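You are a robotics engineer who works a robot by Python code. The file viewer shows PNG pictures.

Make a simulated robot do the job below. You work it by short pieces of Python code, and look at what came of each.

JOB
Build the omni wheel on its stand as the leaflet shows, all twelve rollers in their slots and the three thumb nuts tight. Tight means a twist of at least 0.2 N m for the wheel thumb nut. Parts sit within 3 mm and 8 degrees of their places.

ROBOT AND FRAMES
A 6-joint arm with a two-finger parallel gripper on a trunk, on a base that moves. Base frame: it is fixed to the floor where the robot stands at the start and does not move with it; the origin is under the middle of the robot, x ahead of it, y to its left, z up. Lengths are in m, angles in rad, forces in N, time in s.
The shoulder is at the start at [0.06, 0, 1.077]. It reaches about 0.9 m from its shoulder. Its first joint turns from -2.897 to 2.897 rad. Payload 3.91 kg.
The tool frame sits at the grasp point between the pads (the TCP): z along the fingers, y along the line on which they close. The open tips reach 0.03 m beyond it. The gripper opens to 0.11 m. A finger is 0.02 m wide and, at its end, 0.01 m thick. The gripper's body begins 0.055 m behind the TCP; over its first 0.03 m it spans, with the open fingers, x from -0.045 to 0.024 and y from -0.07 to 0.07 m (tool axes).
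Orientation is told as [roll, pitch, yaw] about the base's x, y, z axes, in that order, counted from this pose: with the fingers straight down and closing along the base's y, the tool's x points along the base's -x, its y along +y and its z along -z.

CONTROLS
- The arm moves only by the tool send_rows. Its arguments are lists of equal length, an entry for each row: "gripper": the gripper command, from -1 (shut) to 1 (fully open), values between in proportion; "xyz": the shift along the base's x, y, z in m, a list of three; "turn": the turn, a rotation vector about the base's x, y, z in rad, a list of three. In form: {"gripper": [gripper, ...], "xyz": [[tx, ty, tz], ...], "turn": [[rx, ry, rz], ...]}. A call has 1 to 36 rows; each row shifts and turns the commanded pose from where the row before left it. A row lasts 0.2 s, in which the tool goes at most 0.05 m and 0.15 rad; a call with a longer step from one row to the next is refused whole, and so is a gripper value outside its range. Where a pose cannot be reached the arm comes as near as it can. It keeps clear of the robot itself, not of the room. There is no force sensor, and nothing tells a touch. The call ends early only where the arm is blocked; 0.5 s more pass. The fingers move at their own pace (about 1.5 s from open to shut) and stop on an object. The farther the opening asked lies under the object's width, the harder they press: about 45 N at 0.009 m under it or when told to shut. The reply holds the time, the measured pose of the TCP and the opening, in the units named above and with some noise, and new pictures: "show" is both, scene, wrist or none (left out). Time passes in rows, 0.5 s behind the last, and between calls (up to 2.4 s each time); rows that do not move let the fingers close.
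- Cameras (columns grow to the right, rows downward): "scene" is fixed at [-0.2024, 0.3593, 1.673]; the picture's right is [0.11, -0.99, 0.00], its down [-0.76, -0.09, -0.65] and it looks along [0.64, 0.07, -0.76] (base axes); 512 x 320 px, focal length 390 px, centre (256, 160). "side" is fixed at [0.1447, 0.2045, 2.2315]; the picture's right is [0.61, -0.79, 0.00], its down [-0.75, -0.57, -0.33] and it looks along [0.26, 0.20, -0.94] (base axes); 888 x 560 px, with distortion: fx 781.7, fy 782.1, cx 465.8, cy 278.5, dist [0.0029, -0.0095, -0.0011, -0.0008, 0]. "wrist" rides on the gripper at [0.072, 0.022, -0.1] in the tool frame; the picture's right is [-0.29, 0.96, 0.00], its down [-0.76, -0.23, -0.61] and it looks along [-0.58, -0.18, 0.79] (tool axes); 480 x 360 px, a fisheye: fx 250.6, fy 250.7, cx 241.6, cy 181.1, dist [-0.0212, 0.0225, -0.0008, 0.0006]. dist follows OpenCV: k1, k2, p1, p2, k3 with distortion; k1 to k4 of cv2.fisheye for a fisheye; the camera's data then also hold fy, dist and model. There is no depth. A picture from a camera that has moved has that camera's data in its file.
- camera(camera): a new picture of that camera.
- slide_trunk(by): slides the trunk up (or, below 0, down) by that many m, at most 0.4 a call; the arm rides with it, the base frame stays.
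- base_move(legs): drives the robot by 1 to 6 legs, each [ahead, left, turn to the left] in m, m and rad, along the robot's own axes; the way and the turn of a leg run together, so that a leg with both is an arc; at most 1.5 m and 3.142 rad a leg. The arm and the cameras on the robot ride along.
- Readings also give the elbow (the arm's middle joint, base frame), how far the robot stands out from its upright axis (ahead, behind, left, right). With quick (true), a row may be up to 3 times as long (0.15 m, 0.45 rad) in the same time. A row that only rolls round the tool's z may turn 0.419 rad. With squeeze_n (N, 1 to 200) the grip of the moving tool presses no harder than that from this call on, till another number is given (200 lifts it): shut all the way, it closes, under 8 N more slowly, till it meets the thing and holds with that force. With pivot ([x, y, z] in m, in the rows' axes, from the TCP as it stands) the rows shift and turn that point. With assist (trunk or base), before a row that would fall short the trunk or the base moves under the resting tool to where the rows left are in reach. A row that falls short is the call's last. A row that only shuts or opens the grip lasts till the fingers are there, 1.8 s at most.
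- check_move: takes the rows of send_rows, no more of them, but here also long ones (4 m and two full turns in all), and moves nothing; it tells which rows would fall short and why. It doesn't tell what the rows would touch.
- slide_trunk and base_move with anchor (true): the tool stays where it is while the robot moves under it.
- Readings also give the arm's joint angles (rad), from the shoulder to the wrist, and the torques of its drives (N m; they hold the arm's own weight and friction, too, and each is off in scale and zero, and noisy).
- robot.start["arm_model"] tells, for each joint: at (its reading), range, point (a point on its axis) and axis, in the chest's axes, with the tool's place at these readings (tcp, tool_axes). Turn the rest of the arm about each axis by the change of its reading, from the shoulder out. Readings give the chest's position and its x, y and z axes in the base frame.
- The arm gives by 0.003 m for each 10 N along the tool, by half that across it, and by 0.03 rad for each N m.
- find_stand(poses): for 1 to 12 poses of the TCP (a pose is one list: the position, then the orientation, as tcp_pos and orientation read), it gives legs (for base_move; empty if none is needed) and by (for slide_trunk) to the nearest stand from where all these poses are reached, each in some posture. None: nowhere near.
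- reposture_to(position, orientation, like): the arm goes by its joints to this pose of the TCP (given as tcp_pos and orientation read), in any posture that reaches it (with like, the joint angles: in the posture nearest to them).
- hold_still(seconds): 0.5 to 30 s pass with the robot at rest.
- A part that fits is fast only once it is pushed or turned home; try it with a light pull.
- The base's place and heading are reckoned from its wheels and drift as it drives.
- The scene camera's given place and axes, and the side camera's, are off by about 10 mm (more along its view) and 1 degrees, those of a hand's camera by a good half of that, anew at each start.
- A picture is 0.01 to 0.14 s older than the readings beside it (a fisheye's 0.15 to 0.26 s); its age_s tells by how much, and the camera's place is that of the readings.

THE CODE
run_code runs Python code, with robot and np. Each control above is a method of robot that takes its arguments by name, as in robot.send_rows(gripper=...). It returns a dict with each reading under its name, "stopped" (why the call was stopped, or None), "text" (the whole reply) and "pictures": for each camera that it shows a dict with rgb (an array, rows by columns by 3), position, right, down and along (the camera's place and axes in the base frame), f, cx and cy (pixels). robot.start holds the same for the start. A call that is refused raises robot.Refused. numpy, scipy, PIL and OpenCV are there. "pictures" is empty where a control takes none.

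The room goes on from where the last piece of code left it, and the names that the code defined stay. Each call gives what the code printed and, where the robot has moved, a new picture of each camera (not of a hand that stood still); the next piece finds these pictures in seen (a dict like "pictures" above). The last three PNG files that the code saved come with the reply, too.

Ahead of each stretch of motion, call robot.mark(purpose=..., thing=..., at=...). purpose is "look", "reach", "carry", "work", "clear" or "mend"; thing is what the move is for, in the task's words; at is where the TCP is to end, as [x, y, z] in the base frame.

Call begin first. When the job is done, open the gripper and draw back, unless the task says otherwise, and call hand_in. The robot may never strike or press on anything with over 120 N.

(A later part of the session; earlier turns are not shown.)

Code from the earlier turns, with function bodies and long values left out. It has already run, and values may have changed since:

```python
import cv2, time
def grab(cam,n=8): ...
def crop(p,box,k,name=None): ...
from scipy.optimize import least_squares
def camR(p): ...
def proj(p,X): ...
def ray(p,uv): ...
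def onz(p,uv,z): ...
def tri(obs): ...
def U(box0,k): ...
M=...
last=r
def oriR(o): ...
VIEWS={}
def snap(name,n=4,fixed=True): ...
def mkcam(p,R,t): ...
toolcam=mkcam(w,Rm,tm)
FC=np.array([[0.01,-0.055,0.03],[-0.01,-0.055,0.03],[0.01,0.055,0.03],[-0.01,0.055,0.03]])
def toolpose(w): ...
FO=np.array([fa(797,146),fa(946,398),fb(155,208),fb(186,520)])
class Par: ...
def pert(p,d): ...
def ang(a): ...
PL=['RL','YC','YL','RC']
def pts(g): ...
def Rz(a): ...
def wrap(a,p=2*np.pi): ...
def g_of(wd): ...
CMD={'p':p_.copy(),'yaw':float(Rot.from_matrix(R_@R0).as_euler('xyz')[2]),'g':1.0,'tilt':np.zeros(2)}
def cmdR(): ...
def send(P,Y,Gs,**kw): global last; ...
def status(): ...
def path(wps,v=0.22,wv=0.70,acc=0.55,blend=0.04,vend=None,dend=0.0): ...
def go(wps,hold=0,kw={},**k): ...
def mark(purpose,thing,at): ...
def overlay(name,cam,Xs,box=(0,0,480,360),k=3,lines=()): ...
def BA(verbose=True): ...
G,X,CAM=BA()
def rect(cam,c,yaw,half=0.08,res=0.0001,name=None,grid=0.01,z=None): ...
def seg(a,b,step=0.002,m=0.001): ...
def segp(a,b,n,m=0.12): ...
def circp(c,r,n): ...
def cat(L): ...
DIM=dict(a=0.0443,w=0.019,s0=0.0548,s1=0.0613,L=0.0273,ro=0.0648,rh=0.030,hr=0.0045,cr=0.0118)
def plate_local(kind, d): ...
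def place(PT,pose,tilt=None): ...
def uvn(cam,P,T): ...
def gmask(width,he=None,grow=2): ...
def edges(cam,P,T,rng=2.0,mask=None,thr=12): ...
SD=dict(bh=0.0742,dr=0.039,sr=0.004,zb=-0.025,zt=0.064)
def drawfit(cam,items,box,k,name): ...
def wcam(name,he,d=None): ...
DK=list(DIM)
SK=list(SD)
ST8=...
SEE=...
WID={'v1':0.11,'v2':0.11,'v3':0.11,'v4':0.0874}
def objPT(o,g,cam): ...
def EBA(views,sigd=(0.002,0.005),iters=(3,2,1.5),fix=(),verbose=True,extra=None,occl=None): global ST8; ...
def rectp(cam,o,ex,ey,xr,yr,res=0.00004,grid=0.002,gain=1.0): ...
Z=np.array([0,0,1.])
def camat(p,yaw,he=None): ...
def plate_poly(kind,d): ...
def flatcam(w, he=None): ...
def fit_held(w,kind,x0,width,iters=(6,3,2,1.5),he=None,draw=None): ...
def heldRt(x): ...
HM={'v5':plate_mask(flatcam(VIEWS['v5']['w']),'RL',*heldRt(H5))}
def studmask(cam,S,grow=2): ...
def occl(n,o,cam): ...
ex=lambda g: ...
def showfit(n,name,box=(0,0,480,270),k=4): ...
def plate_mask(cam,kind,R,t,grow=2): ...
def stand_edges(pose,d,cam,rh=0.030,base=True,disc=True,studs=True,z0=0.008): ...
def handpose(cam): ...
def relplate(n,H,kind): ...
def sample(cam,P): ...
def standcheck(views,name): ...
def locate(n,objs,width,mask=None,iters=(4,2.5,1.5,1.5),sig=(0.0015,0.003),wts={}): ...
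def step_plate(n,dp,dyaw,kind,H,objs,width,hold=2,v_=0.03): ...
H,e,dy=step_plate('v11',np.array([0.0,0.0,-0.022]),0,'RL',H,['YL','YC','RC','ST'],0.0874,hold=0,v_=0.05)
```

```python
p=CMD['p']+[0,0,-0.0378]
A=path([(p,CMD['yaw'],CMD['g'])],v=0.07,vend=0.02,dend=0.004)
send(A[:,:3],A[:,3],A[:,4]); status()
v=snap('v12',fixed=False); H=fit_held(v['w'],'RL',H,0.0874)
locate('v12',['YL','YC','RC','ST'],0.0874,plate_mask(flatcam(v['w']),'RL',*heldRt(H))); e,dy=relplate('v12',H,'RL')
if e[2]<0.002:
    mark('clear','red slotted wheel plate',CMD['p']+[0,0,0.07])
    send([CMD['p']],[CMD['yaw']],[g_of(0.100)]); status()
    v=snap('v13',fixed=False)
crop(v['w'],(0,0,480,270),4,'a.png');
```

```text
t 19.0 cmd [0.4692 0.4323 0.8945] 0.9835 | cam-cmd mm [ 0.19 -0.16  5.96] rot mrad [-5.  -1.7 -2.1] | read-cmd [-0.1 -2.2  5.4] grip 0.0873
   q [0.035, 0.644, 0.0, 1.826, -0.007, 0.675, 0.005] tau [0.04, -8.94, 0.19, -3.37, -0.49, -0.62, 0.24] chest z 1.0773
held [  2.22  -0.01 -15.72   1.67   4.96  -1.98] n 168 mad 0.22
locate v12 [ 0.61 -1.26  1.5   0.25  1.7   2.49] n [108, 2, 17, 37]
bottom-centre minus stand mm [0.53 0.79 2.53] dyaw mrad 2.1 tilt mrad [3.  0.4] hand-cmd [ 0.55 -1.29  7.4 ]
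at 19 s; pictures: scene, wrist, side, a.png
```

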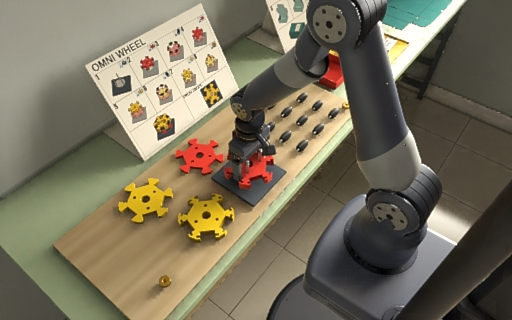

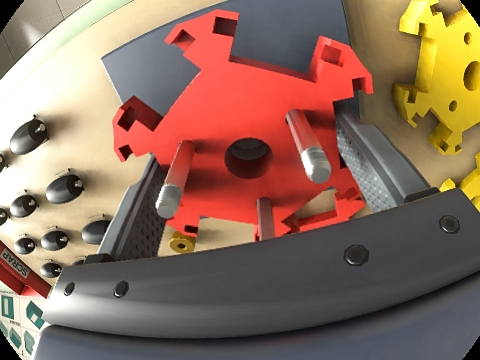

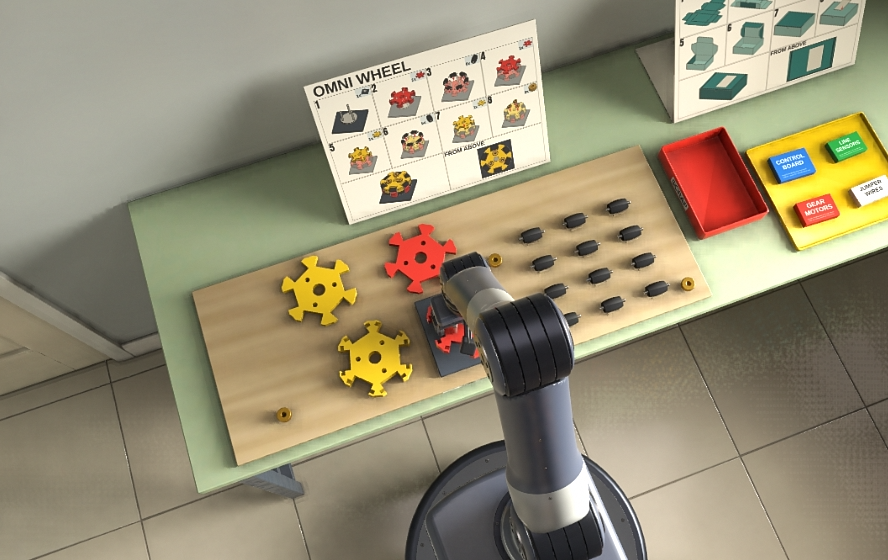

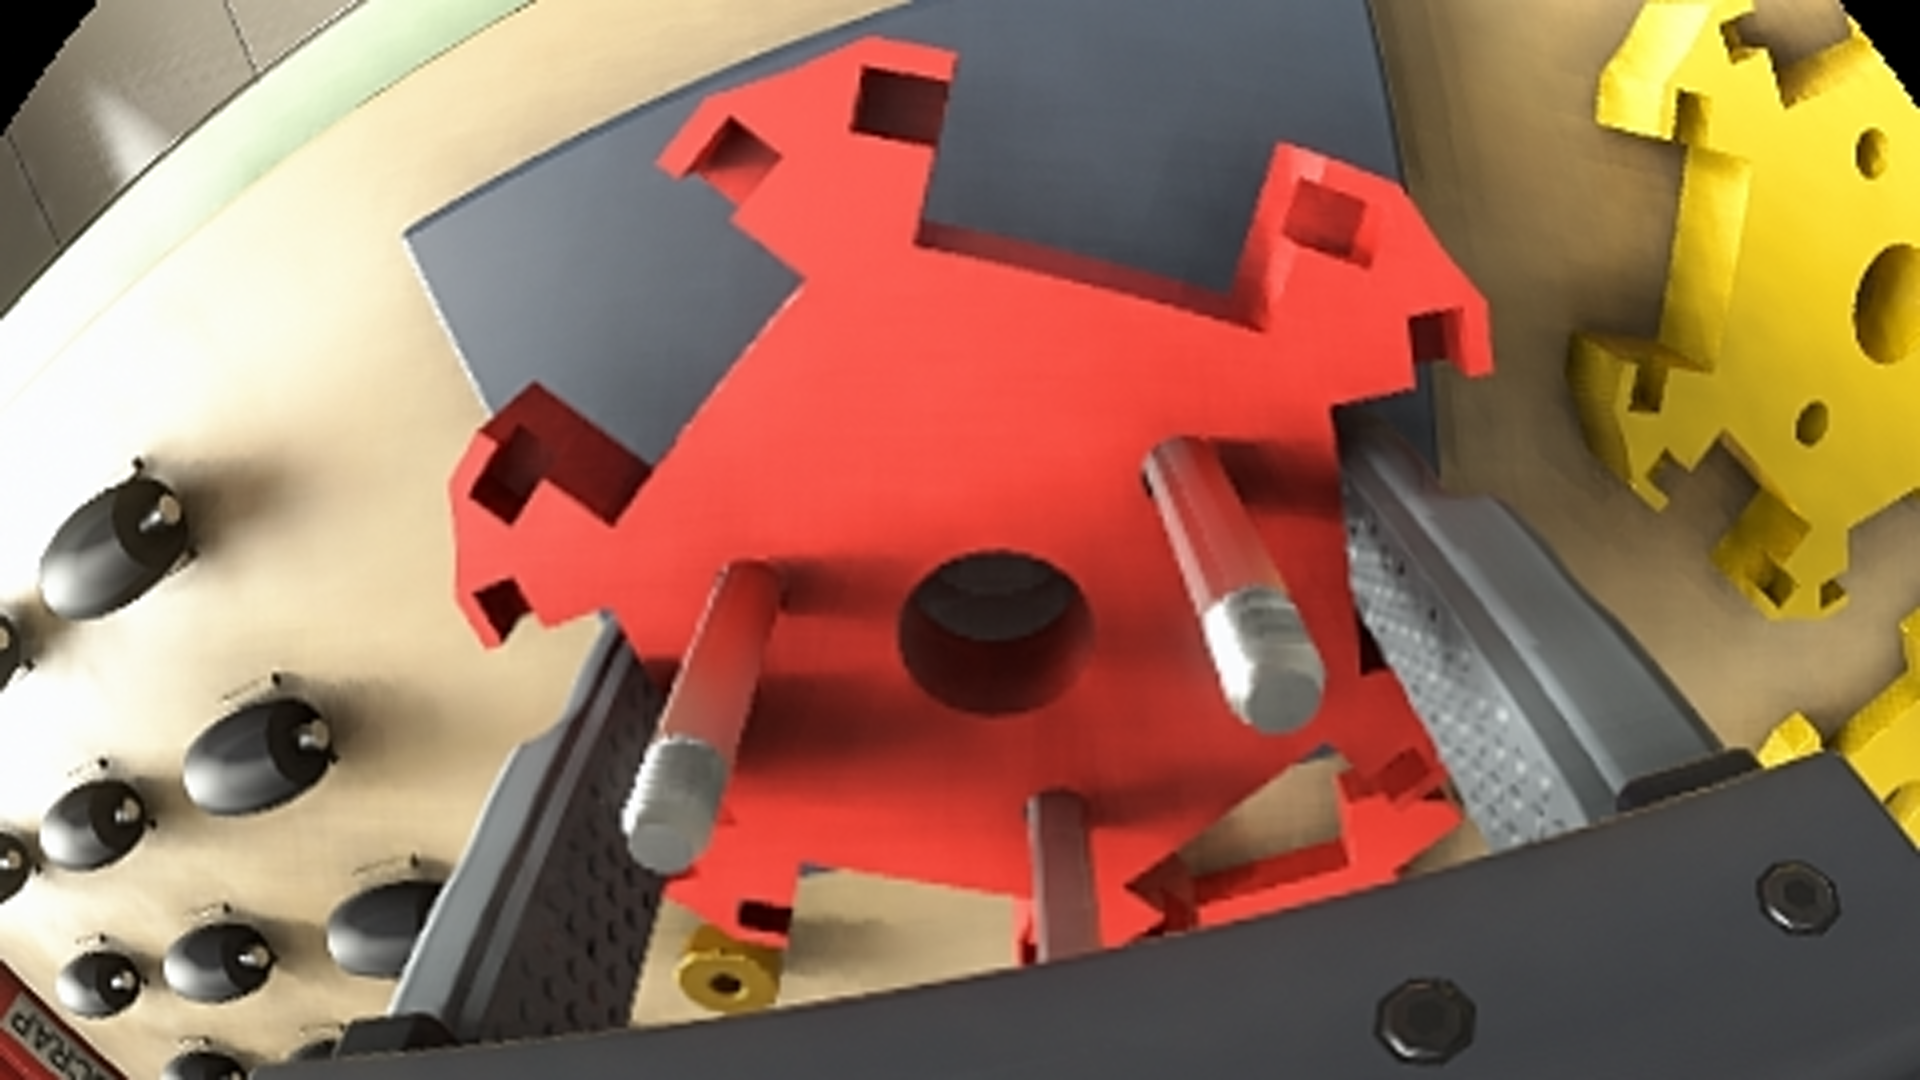

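```python
mark('clear','red slotted wheel plate',CMD['p']+[0,0,0.07])
send([CMD['p']+[0,0,0.003]],[CMD['yaw']],[g_of(0.101)]); status()
v=snap('v13',fixed=False); print(last['grip_width'])
H=fit_held(v['w'],'RL',H,0.101)
locate('v13',['YL','YC','RC','ST'],0.101,plate_mask(flatcam(v['w']),'RL',*heldRt(H))); e,dy=relplate('v13',H,'RL')
crop(v['w'],(0,0,480,270),4,'a.png');
```

```text
t 20.0 cmd [0.4692 0.4323 0.8975] 0.9835 | cam-cmd mm [-0.33 -0.13  3.07] rot mrad [-5.3 -2.  -1. ] | read-cmd [-0.5 -2.1  2.5] grip 0.1015
   q [0.035, 0.641, 0.0, 1.827, -0.009, 0.675, 0.007] tau [0.45, -12.72, 0.22, -4.14, -0.17, 0.05, 0.07] chest z 1.077
0.1015
held [  2.28  -0.19 -15.26   0.21   3.85  -1.68] n 178 mad 0.21
locate v13 [ 1.03 -0.82 -0.33 -4.93 -0.79  3.3 ] n [107, 1, 9, 39]
bottom-centre minus stand mm [0.89 0.63 1.16] dyaw mrad 2.5 tilt mrad [-0.6  6.7] hand-cmd [ 0.63 -1.22  2.57]
at 20 s; pictures: scene, wrist, side, a.png
```

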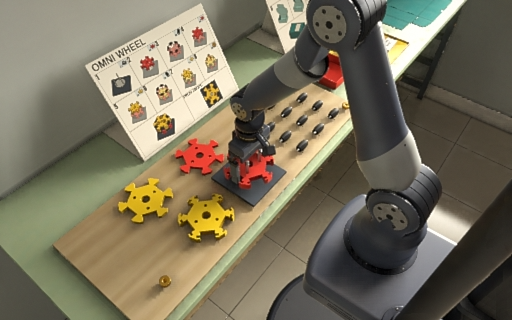

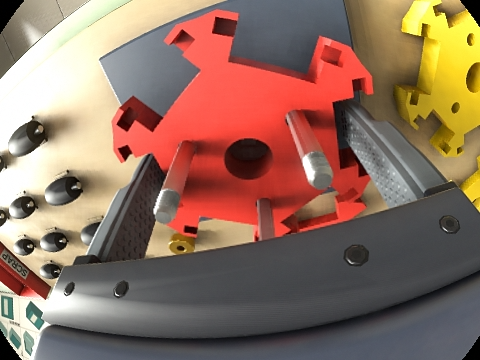

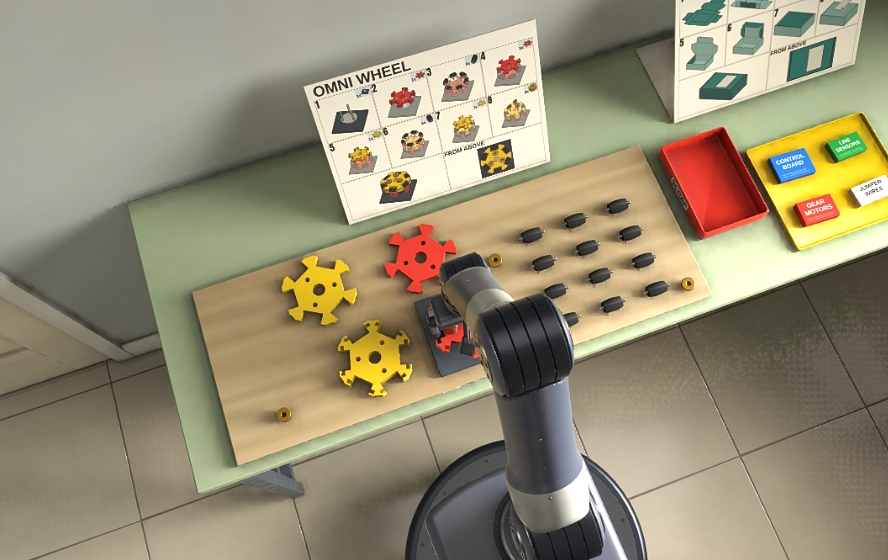

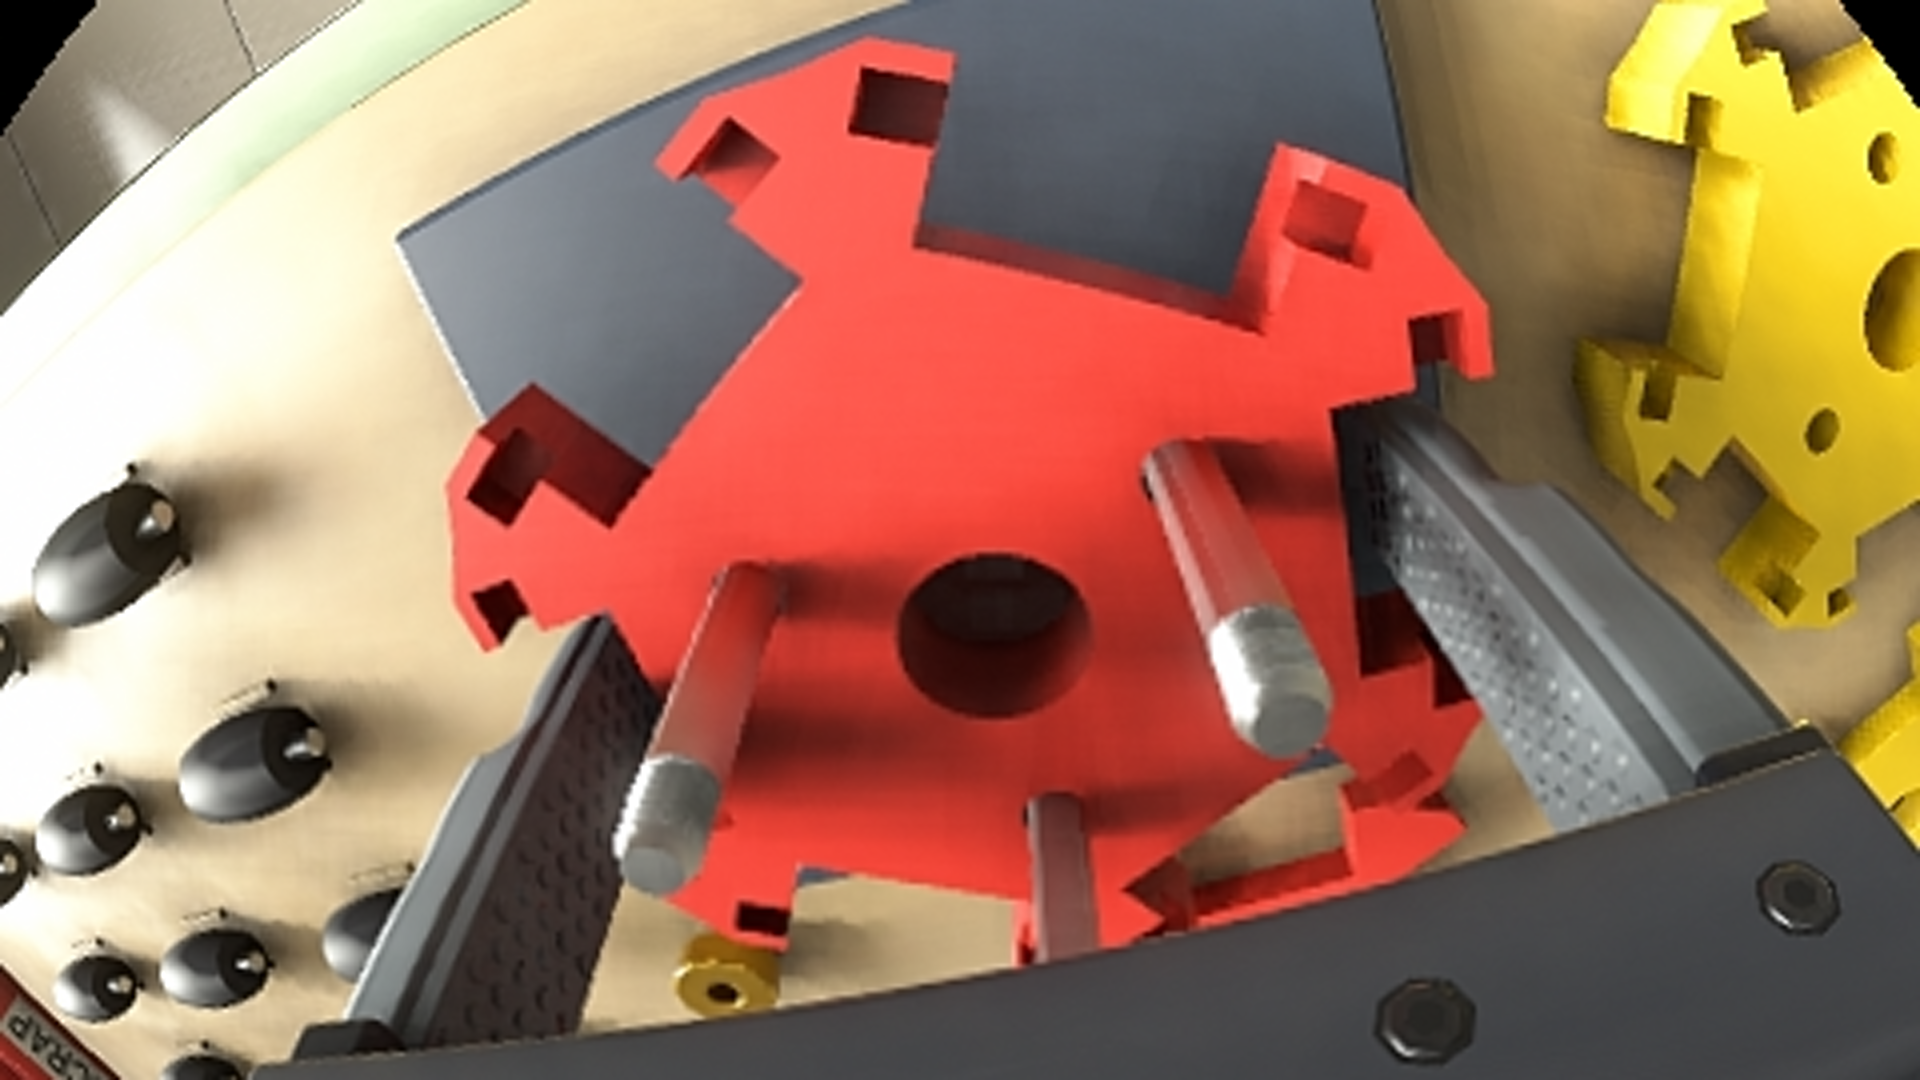

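```python
RK=[k for k in M if k[0]=='r']
ST8['rd']=np.array([0.012,0.009,0.0175])
def roller_edges(pose,rd,cam,ns=11,na=9,ends=True):
    R,Re,hl=rd; O=np.array(pose[:3]); pit=pose[4] if len(pose)>4 else 0.0
    es=ang(pose[3])*np.cos(pit)+Z*np.sin(pit); v=cam['position']-O; vs=v@es; vp=v-vs*es; Dp=np.linalg.norm(vp); e0=vp/Dp; e1=np.cross(es,e0); k=(R-Re)/hl**2
    def gen(s,sg):
        r=R-k*s*s; c=np.clip((r+2*k*s*(s-vs))/Dp,-0.99,0.99)
        return O+s[:,None]*es+r[:,None]*(c[:,None]*e0+sg*np.sqrt(1-c*c)[:,None]*e1)
    E=[]; s=np.linspace(-0.88,0.88,ns)*hl
    for sg in(1,-1):
        p=gen(s,sg); t=gen(s+1e-5,sg)-p; E.append((p,sg*t/np.linalg.norm(t,axis=1)[:,None]))
    if ends:
      for sg in(1,-1):
        c=np.clip((Re+2*k*sg*hl*(sg*hl-vs))/Dp,-0.99,0.99); th0=np.arccos(c); f=np.linspace(-0.8,0.8,na)
        facing=(vs*sg>hl)
        th=np.pi+f*(np.pi-th0) if facing else f*th0
        p=O+sg*hl*es+Re*(np.cos(th)[:,None]*e0+np.sin(th)[:,None]*e1); t=-np.sin(th)[:,None]*e0+np.cos(th)[:,None]*e1
        E.append((p,t))
    return cat(E)
_obj0=objPT
def objPT(o,g,cam):
    if o[0]=='r': return roller_edges(g[o],g['rd'],cam)
    if o=='ST': return stand_edges(g['ST'],dict(zip(SK,g['sd'])),cam,g['dim'][DK.index('rh')])
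    return place(plate_local(o[:2],dict(zip(DK,g['dim']))),g[o][:4],g[o][4:] if len(g[o])>4 else None)
for k in RK: ST8[k]=np.r_[X[k][:2]+(ST8['ST'][:2]-G['ST'][:2]),0.8435,ST8['ST'][3]-np.pi/2]
cam=wcam('v11',ST8['he'],ST8['dv11']); it=[]
for o in RK:
    P,T=objPT(o,ST8,cam); it.append((proj(cam,P),edges(cam,P,T,2.5,gmask(0.0874)|HM['v11'])[2]))
drawfit(cam,it,(0,80,140,280),8,'a.png')
cam=wcam('v6',ST8['he'],ST8['dv6']); it=[]
for o in RK:
    P,T=objPT(o,ST8,cam); it.append((proj(cam,P),edges(cam,P,T,2.5,gmask(0.0874)|HM['v6'])[2]))
drawfit(cam,it,(0,70,140,270),8,'b.png')
```

```text
at 20 s; pictures: a.png, b.png
```

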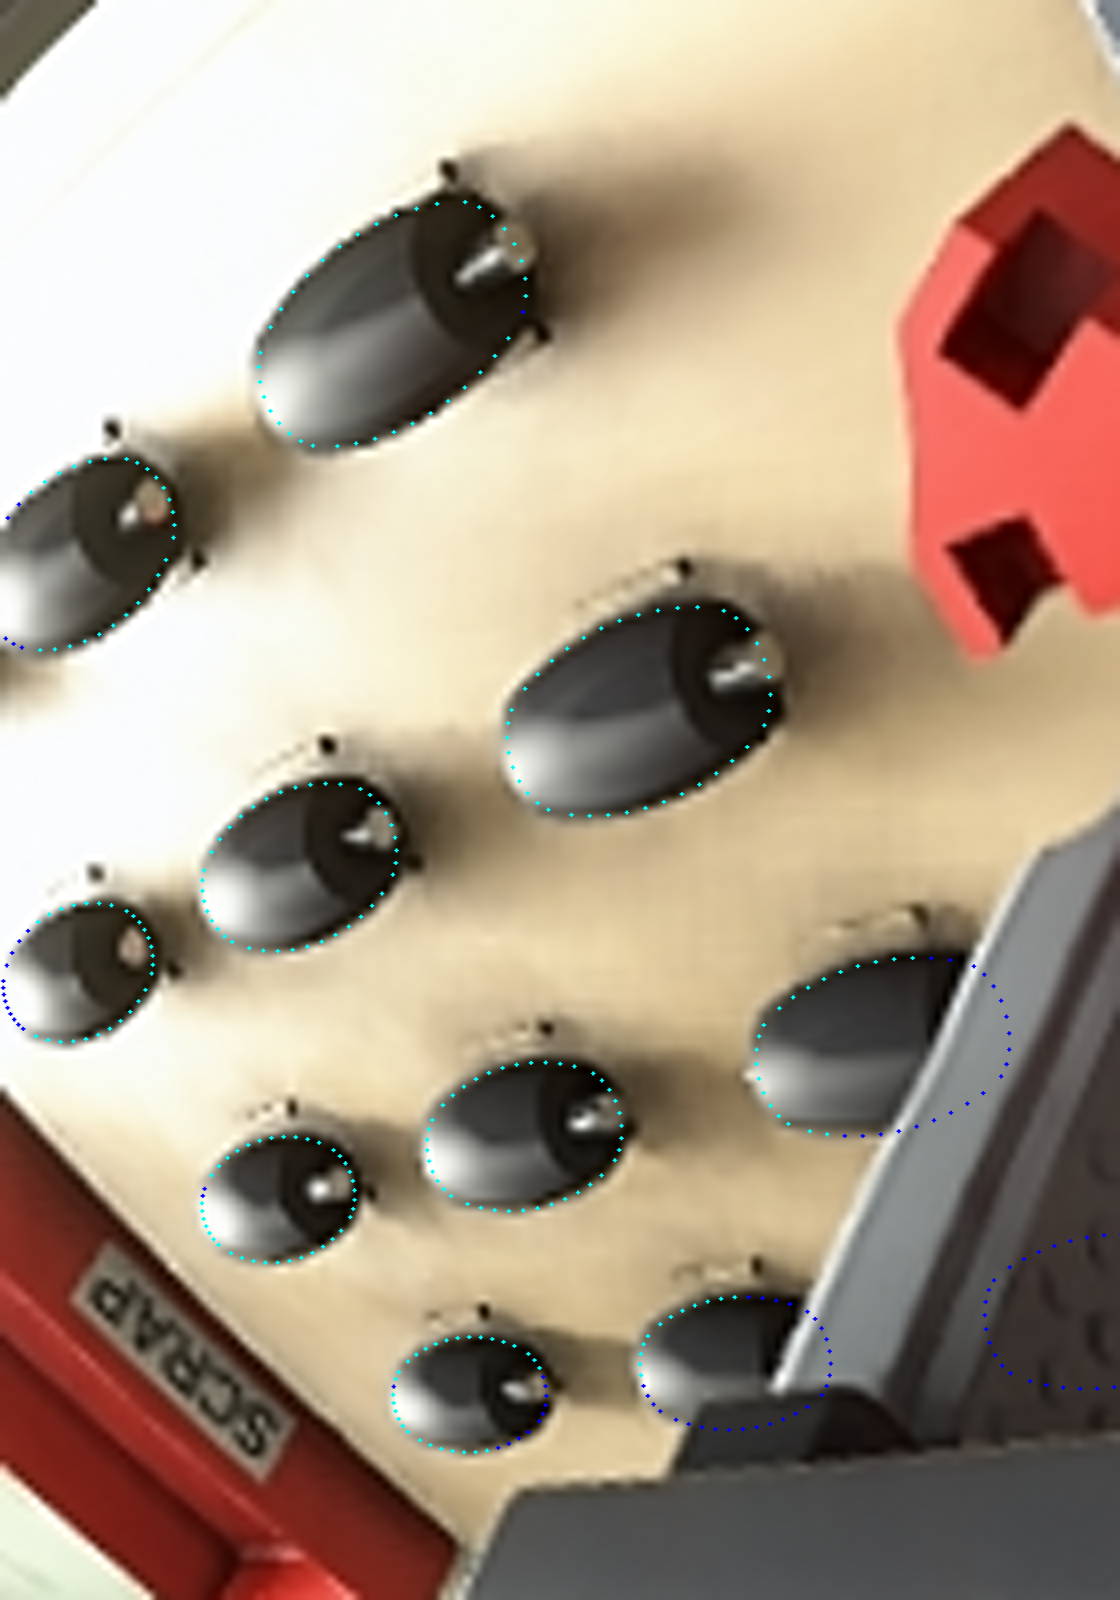

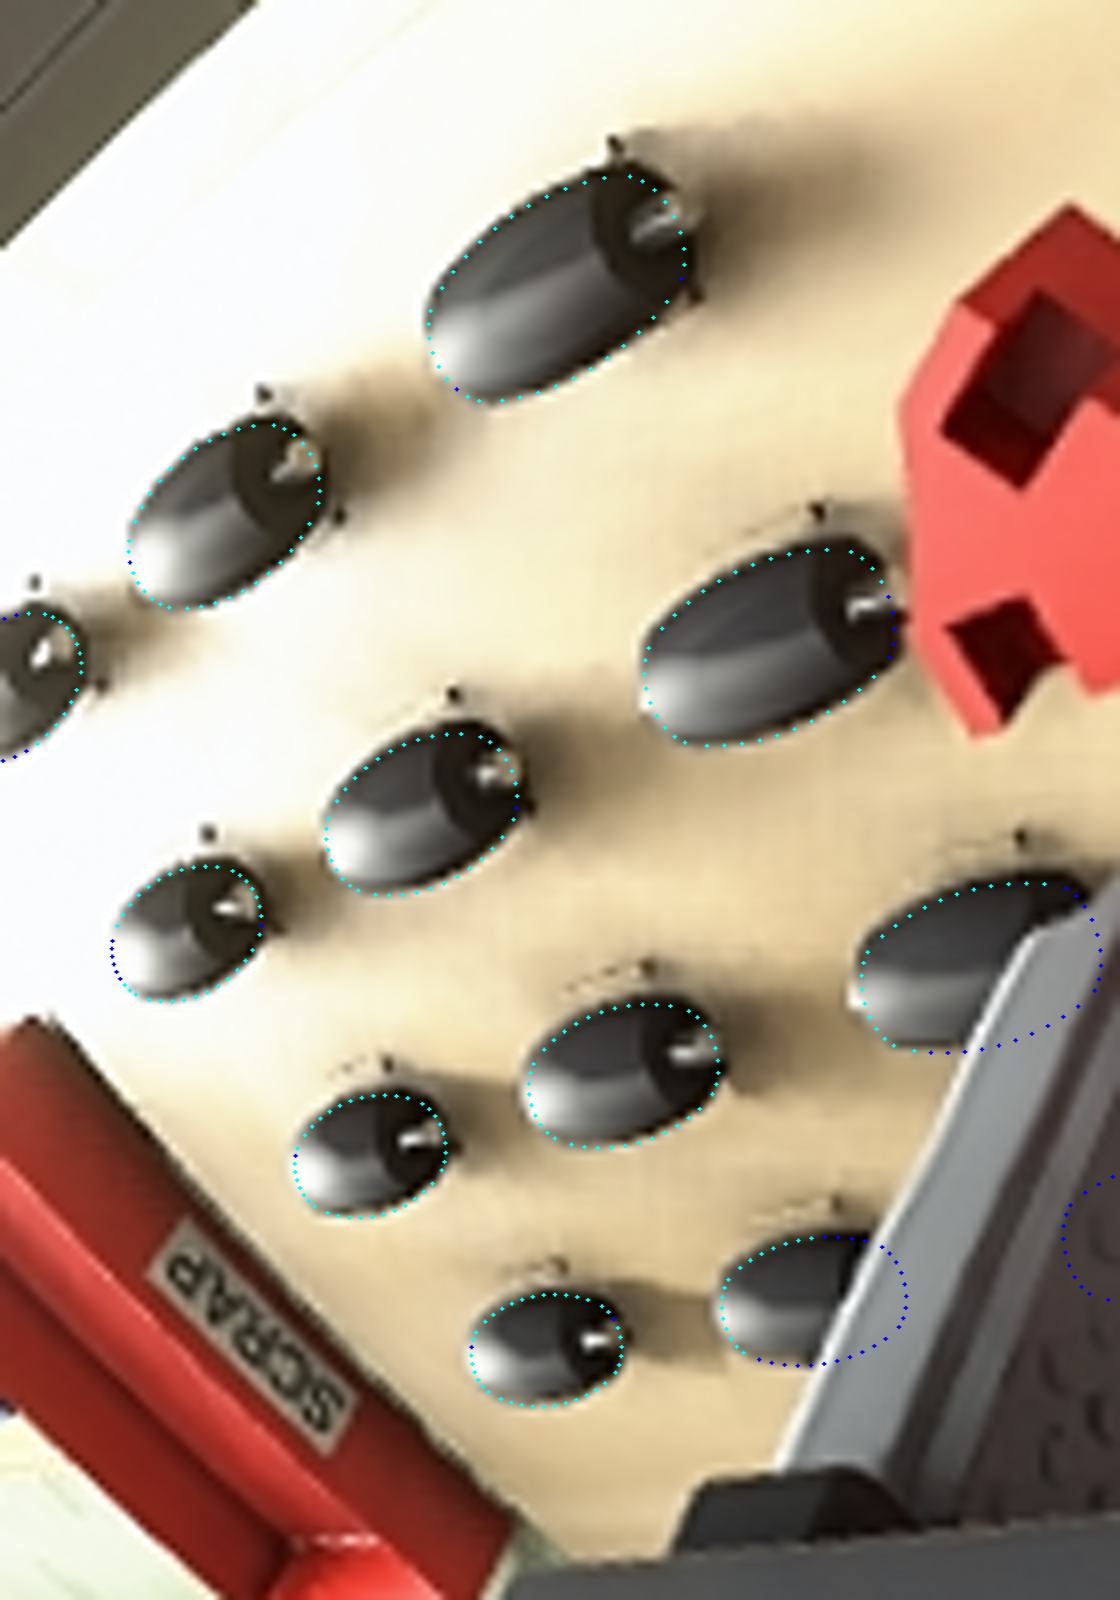

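```python
def EBA(views,sigd=(0.001,0.002),iters=(2.5,1.5),fix=(),verbose=True,extra=None):
    for rng in iters:
        pr=Par(); need=['he','dim','sd','fin','bias','rd']+['d'+n for n in views]+sorted({o for n in views for o in SEE[n]})
        for k in need:
            if k not in fix: pr.add(k,ST8[k])
        meas=[]
        for n in views:
            cam=wcam(n,ST8['he'],ST8['d'+n]); mk=gmask(WID[n],ST8['he'])
            for o in SEE[n]:
                m2=mk|occl(n,o,cam)
                P,T=objPT(o,ST8,cam); e,nn,ok=edges(cam,P,T,rng,m2)
                if ok.sum()>5: meas.append((n,o,e[ok],nn[ok],ok))
        g0={k:ST8[k].copy() for k in need}
        def r_prior(g):
            out=[g['he']/[.006,.006,.015,.01,.01,.01],(g['dim']-[DIM[k] for k in DK])/0.001,(g['sd']-[SD[k] for k in SK])/0.002,(g['fin']-[0.0094,0.03])/[0.0005,0.0005],g['bias']/0.3,(g['rd']-[0.012,0.009,0.0175])/0.002]
            for n in views: out.append(g['d'+n]/([.01,.01,.002,.003,.003,.02] if n=='v1' else [sigd[0]]*3+[sigd[1]]*3))
            for o in {o for n in views for o in SEE[n]}: out.append((g[o]-g0[o])/0.02)
            F=FC.copy(); F[:,0]=np.sign(FC[:,0])*g['fin'][0]; F[:,2]=g['fin'][1]
            out.append((proj(pert(toolcam,g['he']),F)-FO).ravel()/0.3)
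            if extra: out.append(extra(g))
            return np.concatenate(out)
        def r_meas(m,g):
            n,o,e,nn,ok=m; c=wcam(n,g['he'],g['d'+n]); return ((proj(c,objPT(o,g,c)[0][ok])-e)*nn).sum(1)+(g['bias'][0] if o[:2] in PL else 0)
        def sg(o): return 0.3 if o[:2] in PL else (0.4 if o[0]=='r' else 0.7)
        N=len(pr.x0)
        def jac(f,keys):
            r0=f(ST8); J=np.zeros((len(r0),N))
            for k in keys:
                if k not in pr.sl: continue
                for i in range(len(ST8[k])):
                    g=dict(ST8); g[k]=ST8[k].copy(); g[k][i]+=1e-6; J[:,pr.sl[k].start+i]=(f(g)-r0)/1e-6
            return r0,J
        rp,Jp=jac(r_prior,need); RJ=[]
        for m in meas:
            o=m[1]; r0,J=jac(lambda g:r_meas(m,g),['he','d'+m[0],o]+(['rd'] if o[0]=='r' else ['sd','dim'] if o=='ST' else ['dim','bias'] if o[:2] in PL else ['nd'])); RJ.append((r0/sg(o),J/sg(o)))
        r=np.concatenate([a for a,b in RJ]); J=np.vstack([b for a,b in RJ]); dx=np.zeros(N)
        for it in range(15):
            wt=1/(1+(r+J@dx)**2); A=Jp.T@Jp+J.T@(J*wt[:,None]); dx=-np.linalg.solve(A,Jp.T@rp+J.T@(wt*r))
        for k,vv in pr.get(dx).items(): ST8[k]=ST8[k]+vv
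    if verbose:
        sd=pr.get(np.sqrt(np.diag(np.linalg.inv(A)))); print('mad',1.48*np.median(np.abs(r+J@dx)))
        for k in sd: print(k,(ST8[k]*1e3).round(2),(sd[k]*1e3).round(2))
def occl(n,o,cam):
    m=HM.get(n,np.zeros((360,480),np.uint8))
    if o in('RLs','YLs','RCs','YCs'): return studmask(cam,ST8['ST'])|HM2.get(n,0*m)
    return m
HM2={}
ST8['RLs']=ST8['ST']+[0.0009,0.0006,0.0187,0.002]
for n in['v1','v2','v5','v6','v7','v9','v11','v13']: SEE[n]=[o for o in SEE[n] if o[0]!='r']+RK
SEE['v13']+=['RLs']
def ex(g):
    zr=np.array([g[k][2] for k in RK]); yr=np.array([g[k][3] for k in RK])
    return np.r_[(g['RL4'][2]-g['RL'][2])/0.0002,(g['YL'][2]-g['RL'][2])/0.0003,(g['YC'][2]-g['RC'][2])/0.0003,(g['dim'][DK.index('rh')]-0.030)/0.0001,(zr-zr.mean())/0.0002,(yr-yr.mean())/0.01]
t=time.time(); VL=['v1','v2','v3','v4','v5','v6','v7','v9','v11','v13']
EBA(VL,iters=(3,2.5,2,1.5),extra=ex); print(time.time()-t)
showfit('v13','a.png')
```

```text
mad 0.4418632455959286
he [-2.18  0.83 18.27  8.62  6.51 -5.05] [0.17 0.33 0.45 0.75 1.05 1.06]
dim [44.02 18.97 54.5  61.41 27.44 64.41 29.98  4.43 11.86] [0.08 0.04 0.09 0.11 0.06 0.11 0.05 0.02 0.03]
sd [ 74.4   39.34   3.87 -25.6   64.  ] [0.15 0.09 0.04 0.21 2.  ]
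fin [ 9.4  29.99] [0.09 0.5 ]
bias [69.88] [12.63]
rd [12.28  9.98 18.1 ] [0.03 0.06 0.1 ]
dv1 [  2.44  -6.74   1.54  -1.06   0.76 -15.17] [0.45 0.45 0.46 0.93 0.83 0.67]
dv2 [-0.61  1.95 -0.5   0.78 -1.8  -0.03] [0.37 0.38 0.36 0.79 0.74 0.67]
dv3 [ 0.36 -0.3   0.03 -0.98 -1.08 -0.71] [0.53 0.53 0.35 0.82 0.72 0.7 ]
dv4 [ 0.24 -0.01  0.82  0.17  0.68  0.9 ] [0.55 0.54 0.4  0.97 0.78 0.87]
dv5 [ 0.56  0.37 -0.75  2.42  0.43  1.34] [0.35 0.36 0.35 0.84 0.8  0.68]
dv6 [ 0.53 -0.12  0.19  0.27  1.12 -1.09] [0.4  0.39 0.34 0.75 0.74 0.67]
dv7 [-0.92  0.07 -0.22 -1.63 -0.59 -0.76] [0.39 0.39 0.34 0.75 0.74 0.67]
dv9 [-0.02 -0.14 -0.15 -0.71  1.37  1.73] [0.39 0.39 0.34 0.75 0.74 0.67]
dv11 [-0.72 -0.82  1.44 -1.01 -0.34  0.52] [0.39 0.39 0.34 0.78 0.76 0.67]
dv13 [ 0.55 -0.93 -1.25  0.7  -1.17 -0.45] [0.39 0.4  0.35 0.86 0.76 0.68]
RC [527.84 580.3  839.94 491.32] [0.49 0.45 0.71 1.55]
RL [197.87 711.18 847.84 983.88] [0.5  0.59 0.71 1.44]
RL4 [197.88 711.33 847.86 983.3 ] [0.52 0.6  0.72 1.52]
RLs [471.   432.93 884.19 983.29] [0.45 0.39 0.68 1.45]
ST [470.47 432.61 866.4  979.87] [0.45 0.39 0.71 1.59]
YC [ 363.77  693.81  839.8  1509.02] [0.43 0.52 0.71 1.45]
YL [323.62 527.72 847.99 219.74] [0.36 0.38 0.7  1.38]
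r00 [ 690.35  436.79  842.41 -572.13] [0.81 0.56 0.76 6.98]
r01 [ 765.84  386.86  842.35 -569.12] [0.97 0.65 0.76 6.91]
r02 [ 841.    337.1   842.32 -568.86] [1.14 0.76 0.77 5.88]
r10 [ 657.19  386.83  842.33 -571.45] [0.75 0.54 0.76 5.37]
r11 [ 732.42  337.01  842.33 -574.39] [0.91 0.64 0.76 4.79]
r12 [ 807.63  287.12  842.35 -571.19] [1.1  0.77 0.77 5.5 ]
r20 [ 623.72  337.02  842.34 -581.63] [0.71 0.55 0.75 4.02]
r21 [ 699.03  287.08  842.29 -576.3 ] [0.87 0.67 0.76 4.71]
r22 [ 774.17  237.29  842.29 -573.38] [1.06 0.8  0.77 5.87]
r30 [ 590.44  287.13  842.35 -583.95] [0.69 0.58 0.76 3.99]
r31 [ 665.78  237.15  842.25 -581.75] [0.85 0.71 0.77 5.08]
r32 [ 740.93  187.24  842.3  -576.33] [1.03 0.86 0.78 7.75]
5.03565788269043
at 20 s; pictures: a.png
```

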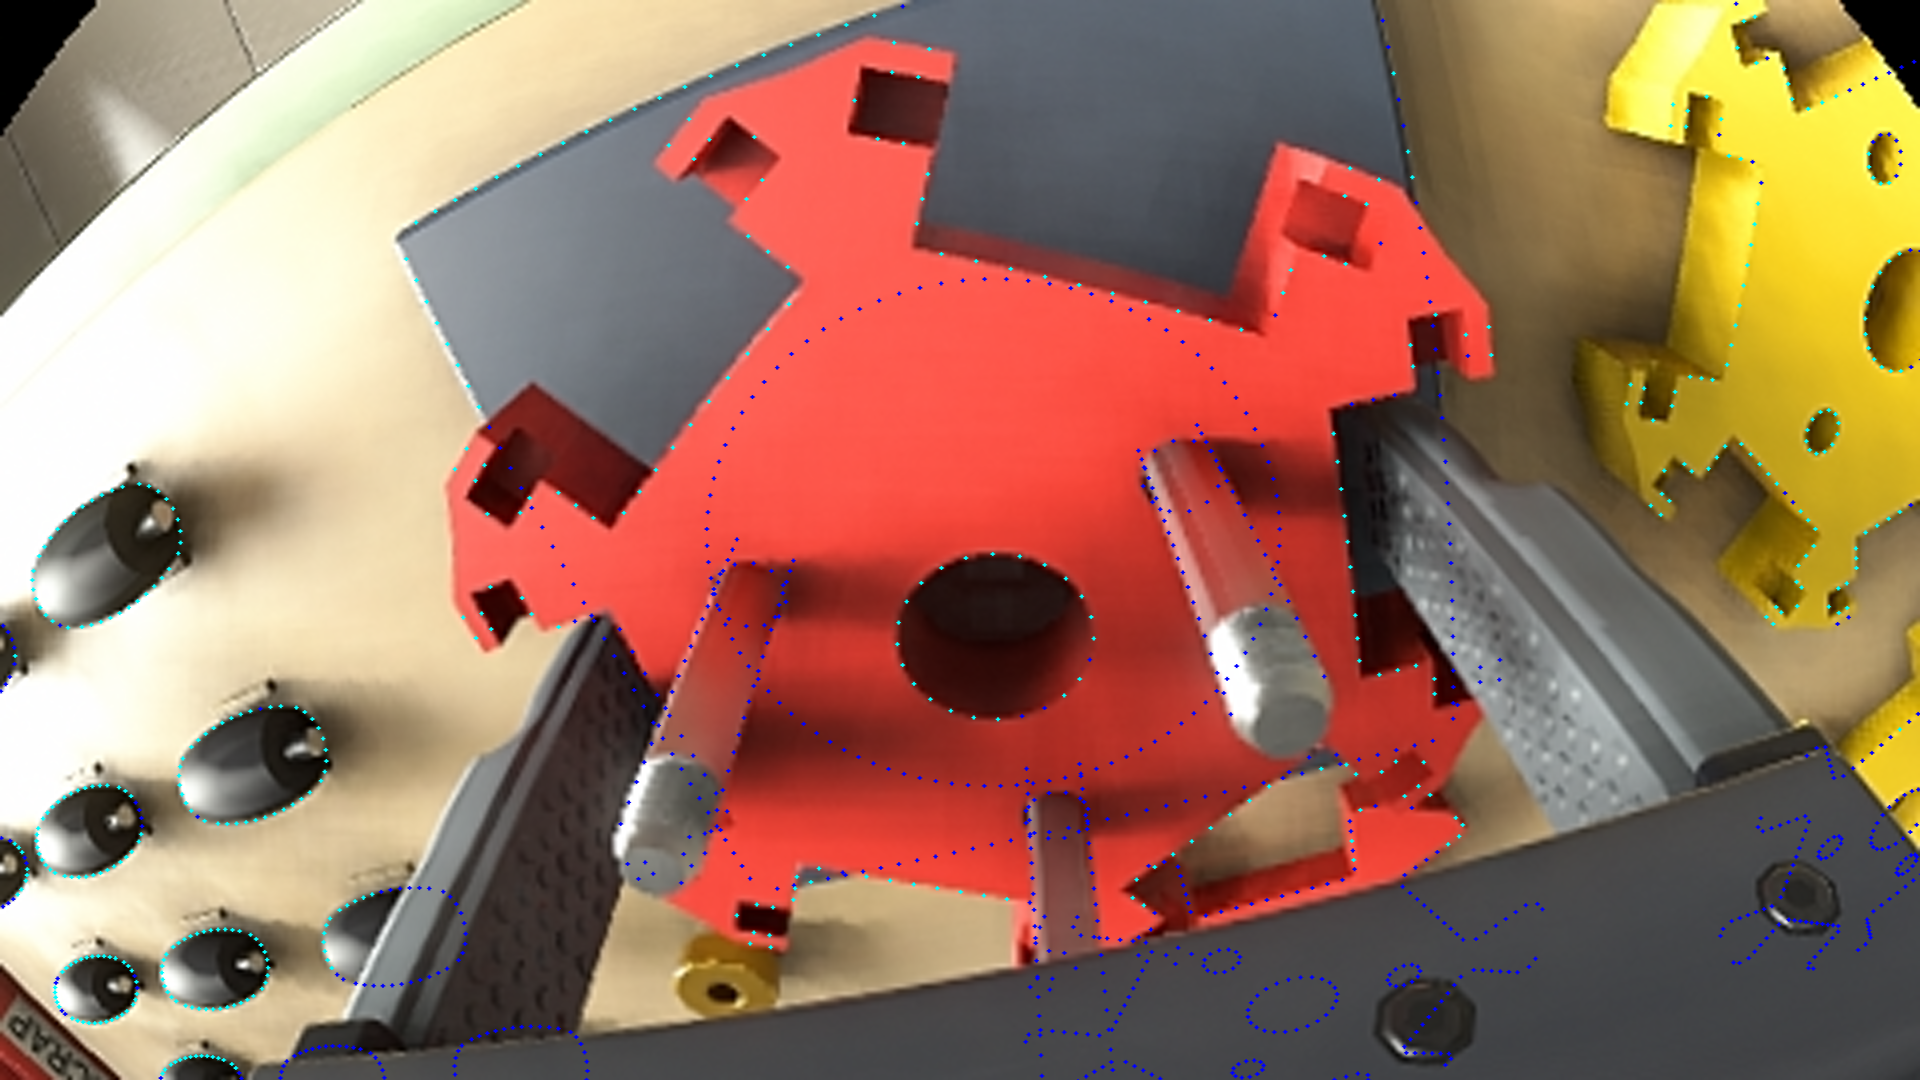

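```python
YR=float(np.arctan2(*(ST8['r02']+ST8['r32']-ST8['r00']-ST8['r30'])[1::-1])); print(YR)
for k in RK: ST8[k][3]=YR
ONB=list(RK); PLB=['YL','YC','RC']; WOP=0.048
OFF=np.array([0.0003,-0.0020,0.002])
def roller_mask(cam,pose,grow=2):
    m=np.zeros(cam['rgb'].shape[:2],np.uint8); R,Re,hl=ST8['rd']; es=ang(pose[3]); en=ang(pose[3]+np.pi/2); th=np.linspace(0,2*np.pi,17)[:-1]
    ring=np.cos(th)[:,None]*en+np.sin(th)[:,None]*Z
    for prof in([(s*hl,R-(R-Re)*s*s) for s in np.linspace(-1,1,7)],[(-0.0265,0.0026),(0.0265,0.0026)]):
        P=np.vstack([pose[:3]+s*es+r*ring for s,r in prof]); cv2.fillConvexPoly(m,cv2.convexHull(np.round(proj(cam,P)).astype(np.int32)),1)
    return cv2.dilate(m,np.ones((2*grow+1,2*grow+1),np.uint8))
def locate(n,objs,width,mask=None,iters=(5,3,2,1.5),sig=(0.0012,0.0025),wts={},masks={}):
    d=ST8.get('d'+n,np.zeros(6)).copy(); he=ST8['he']; mk=gmask(width,he)
    if mask is not None: mk=mk|mask
    for rng in iters:
        cam=wcam(n,he,d); ms=[]
        for o in objs:
            P,T=objPT(o,ST8,cam); e,nn,ok=edges(cam,P,T,rng,mk|masks[o](cam) if o in masks else mk); ms.append((P[ok],e[ok],nn[ok],(ST8['bias'][0] if o[:2] in PL else 0),wts.get(o,0.3 if o[:2] in PL else 0.6)))
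        P=np.vstack([m[0] for m in ms]); e=np.vstack([m[1] for m in ms]); nn=np.vstack([m[2] for m in ms]); b=np.concatenate([[m[3]]*len(m[0]) for m in ms]); sg=np.concatenate([[m[4]]*len(m[0]) for m in ms])*max(1,rng/2)
        def res(d):
            rr=(((proj(wcam(n,he,d),P)-e)*nn).sum(1)+b)/sg; return np.r_[d/([sig[0]]*3+[sig[1]]*3),np.sign(rr)*np.sqrt(np.log1p(rr**2))]
        sol=least_squares(res,d,x_scale=0.001); d=sol.x
    ST8['d'+n]=d; SEE[n]=list(objs); WID[n]=width
    if mask is not None: HM[n]=mask
    rr=np.sqrt(np.expm1(sol.fun[6:]**2))*sg
    Rh,th=handpose(wcam(n,he,d))
    print('locate',n,(d*1e3).round(2),'n',[len(m[0]) for m in ms],'mad %.2f'%(1.48*np.median(rr)),'hand-cmd',((th-VIEWS[n]['cmd'][0])*1e3).round(2))
    return Rh,th
k='r30'; rp=ST8[k]; gz=rp[2]+0.034
p0=CMD['p'].copy(); yaw=YR+np.pi/2
mark('clear','red slotted wheel plate',p0+[0,0,0.08])
pre=np.r_[rp[:2],gz+0.016]-OFF
A=path([(p0+[0,0,0.088],CMD['yaw'],CMD['g']),(pre+[0,0,0.075],yaw,g_of(WOP)),(pre,yaw,g_of(WOP))],blend=0.03,vend=0.06,dend=0.01)
i=int(np.argmax(A[:,2]>p0[2]+0.07)); print(len(A),i); print(A)
```

```text
-0.5852948143899074
10 2
[[ 0.4692  0.4323  0.9114  0.9835  0.8364]
 [ 0.4692  0.4323  0.9452  0.9835  0.8364]
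 [ 0.4786  0.4212  0.981   0.9836  0.7615]
 [ 0.5055  0.3893  0.9795  0.9841  0.5471]
 [ 0.5325  0.3574  0.975   0.9845  0.3322]
 [ 0.5594  0.3255  0.9705  0.985   0.1173]
 [ 0.5849  0.2953  0.9592  0.9854 -0.0859]
 [ 0.5901  0.2891  0.9219  0.9855 -0.1273]
 [ 0.5901  0.2891  0.9004  0.9855 -0.1273]
 [ 0.5901  0.2891  0.8904  0.9855 -0.1273]]
at 20 s; pictures: none, as the robot has not moved
```

```python
mark('clear','red slotted wheel plate',p0+[0,0,0.075])
go([(p0+[0,0,0.075],CMD['yaw'],CMD['g'])])
mark('reach','roller',np.r_[rp[:2],gz])
go([(pre+[0,0,0.07],yaw,g_of(WOP)),(pre,yaw,g_of(WOP))],blend=0.05,vend=0.06,dend=0.01,hold=1)
v=snap('p1',fixed=False)
Rh,th=locate('p1',ONB+['RLs','RC'],last['grip_width'],masks={'RLs':lambda c:studmask(c,ST8['ST'])})
print('roller in hand frame',(Rh.T@(ST8[k][:3]-th)*1e3).round(2))
showfit('p1','a.png')
```

```text
t 21.2 cmd [0.4692 0.4323 0.9725] 0.9835 | cam-cmd mm [ 0.38 -2.61  2.35] rot mrad [-3.7 -3.8 -1.8] | read-cmd [-0.5 -3.5  1.9] grip 0.1015
   q [0.035, 0.466, 0.0, 1.789, -0.005, 0.89, 0.003] tau [0.42, -10.23, 0.36, -6.09, -0.18, -0.05, 0.05] chest z 1.077
t 23.2 cmd [0.5901 0.2891 0.8904] 0.9855 | cam-cmd mm [ 0.99 -3.63  0.33] rot mrad [-0.7  1.4 -3.3] | read-cmd [-0.3 -3.1  0.9] grip 0.0477
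   q [0.543, 0.653, 0.0, 1.85, 0.0, 0.641, -0.51] tau [0.08, -12.58, 0.24, -4.13, -0.19, -0.15, 0.06] chest z 1.0763
locate p1 [-0.8   0.74  1.68  0.75  1.48  1.39] n [0, 0, 0, 0, 0, 0, 40, 0, 40, 34, 39, 36, 11, 0] mad 0.18 hand-cmd [ 0.   -2.76  1.97]
roller in hand frame [  0.88   0.05 -49.97]
at 23 s; pictures: scene, wrist, side, a.png
```

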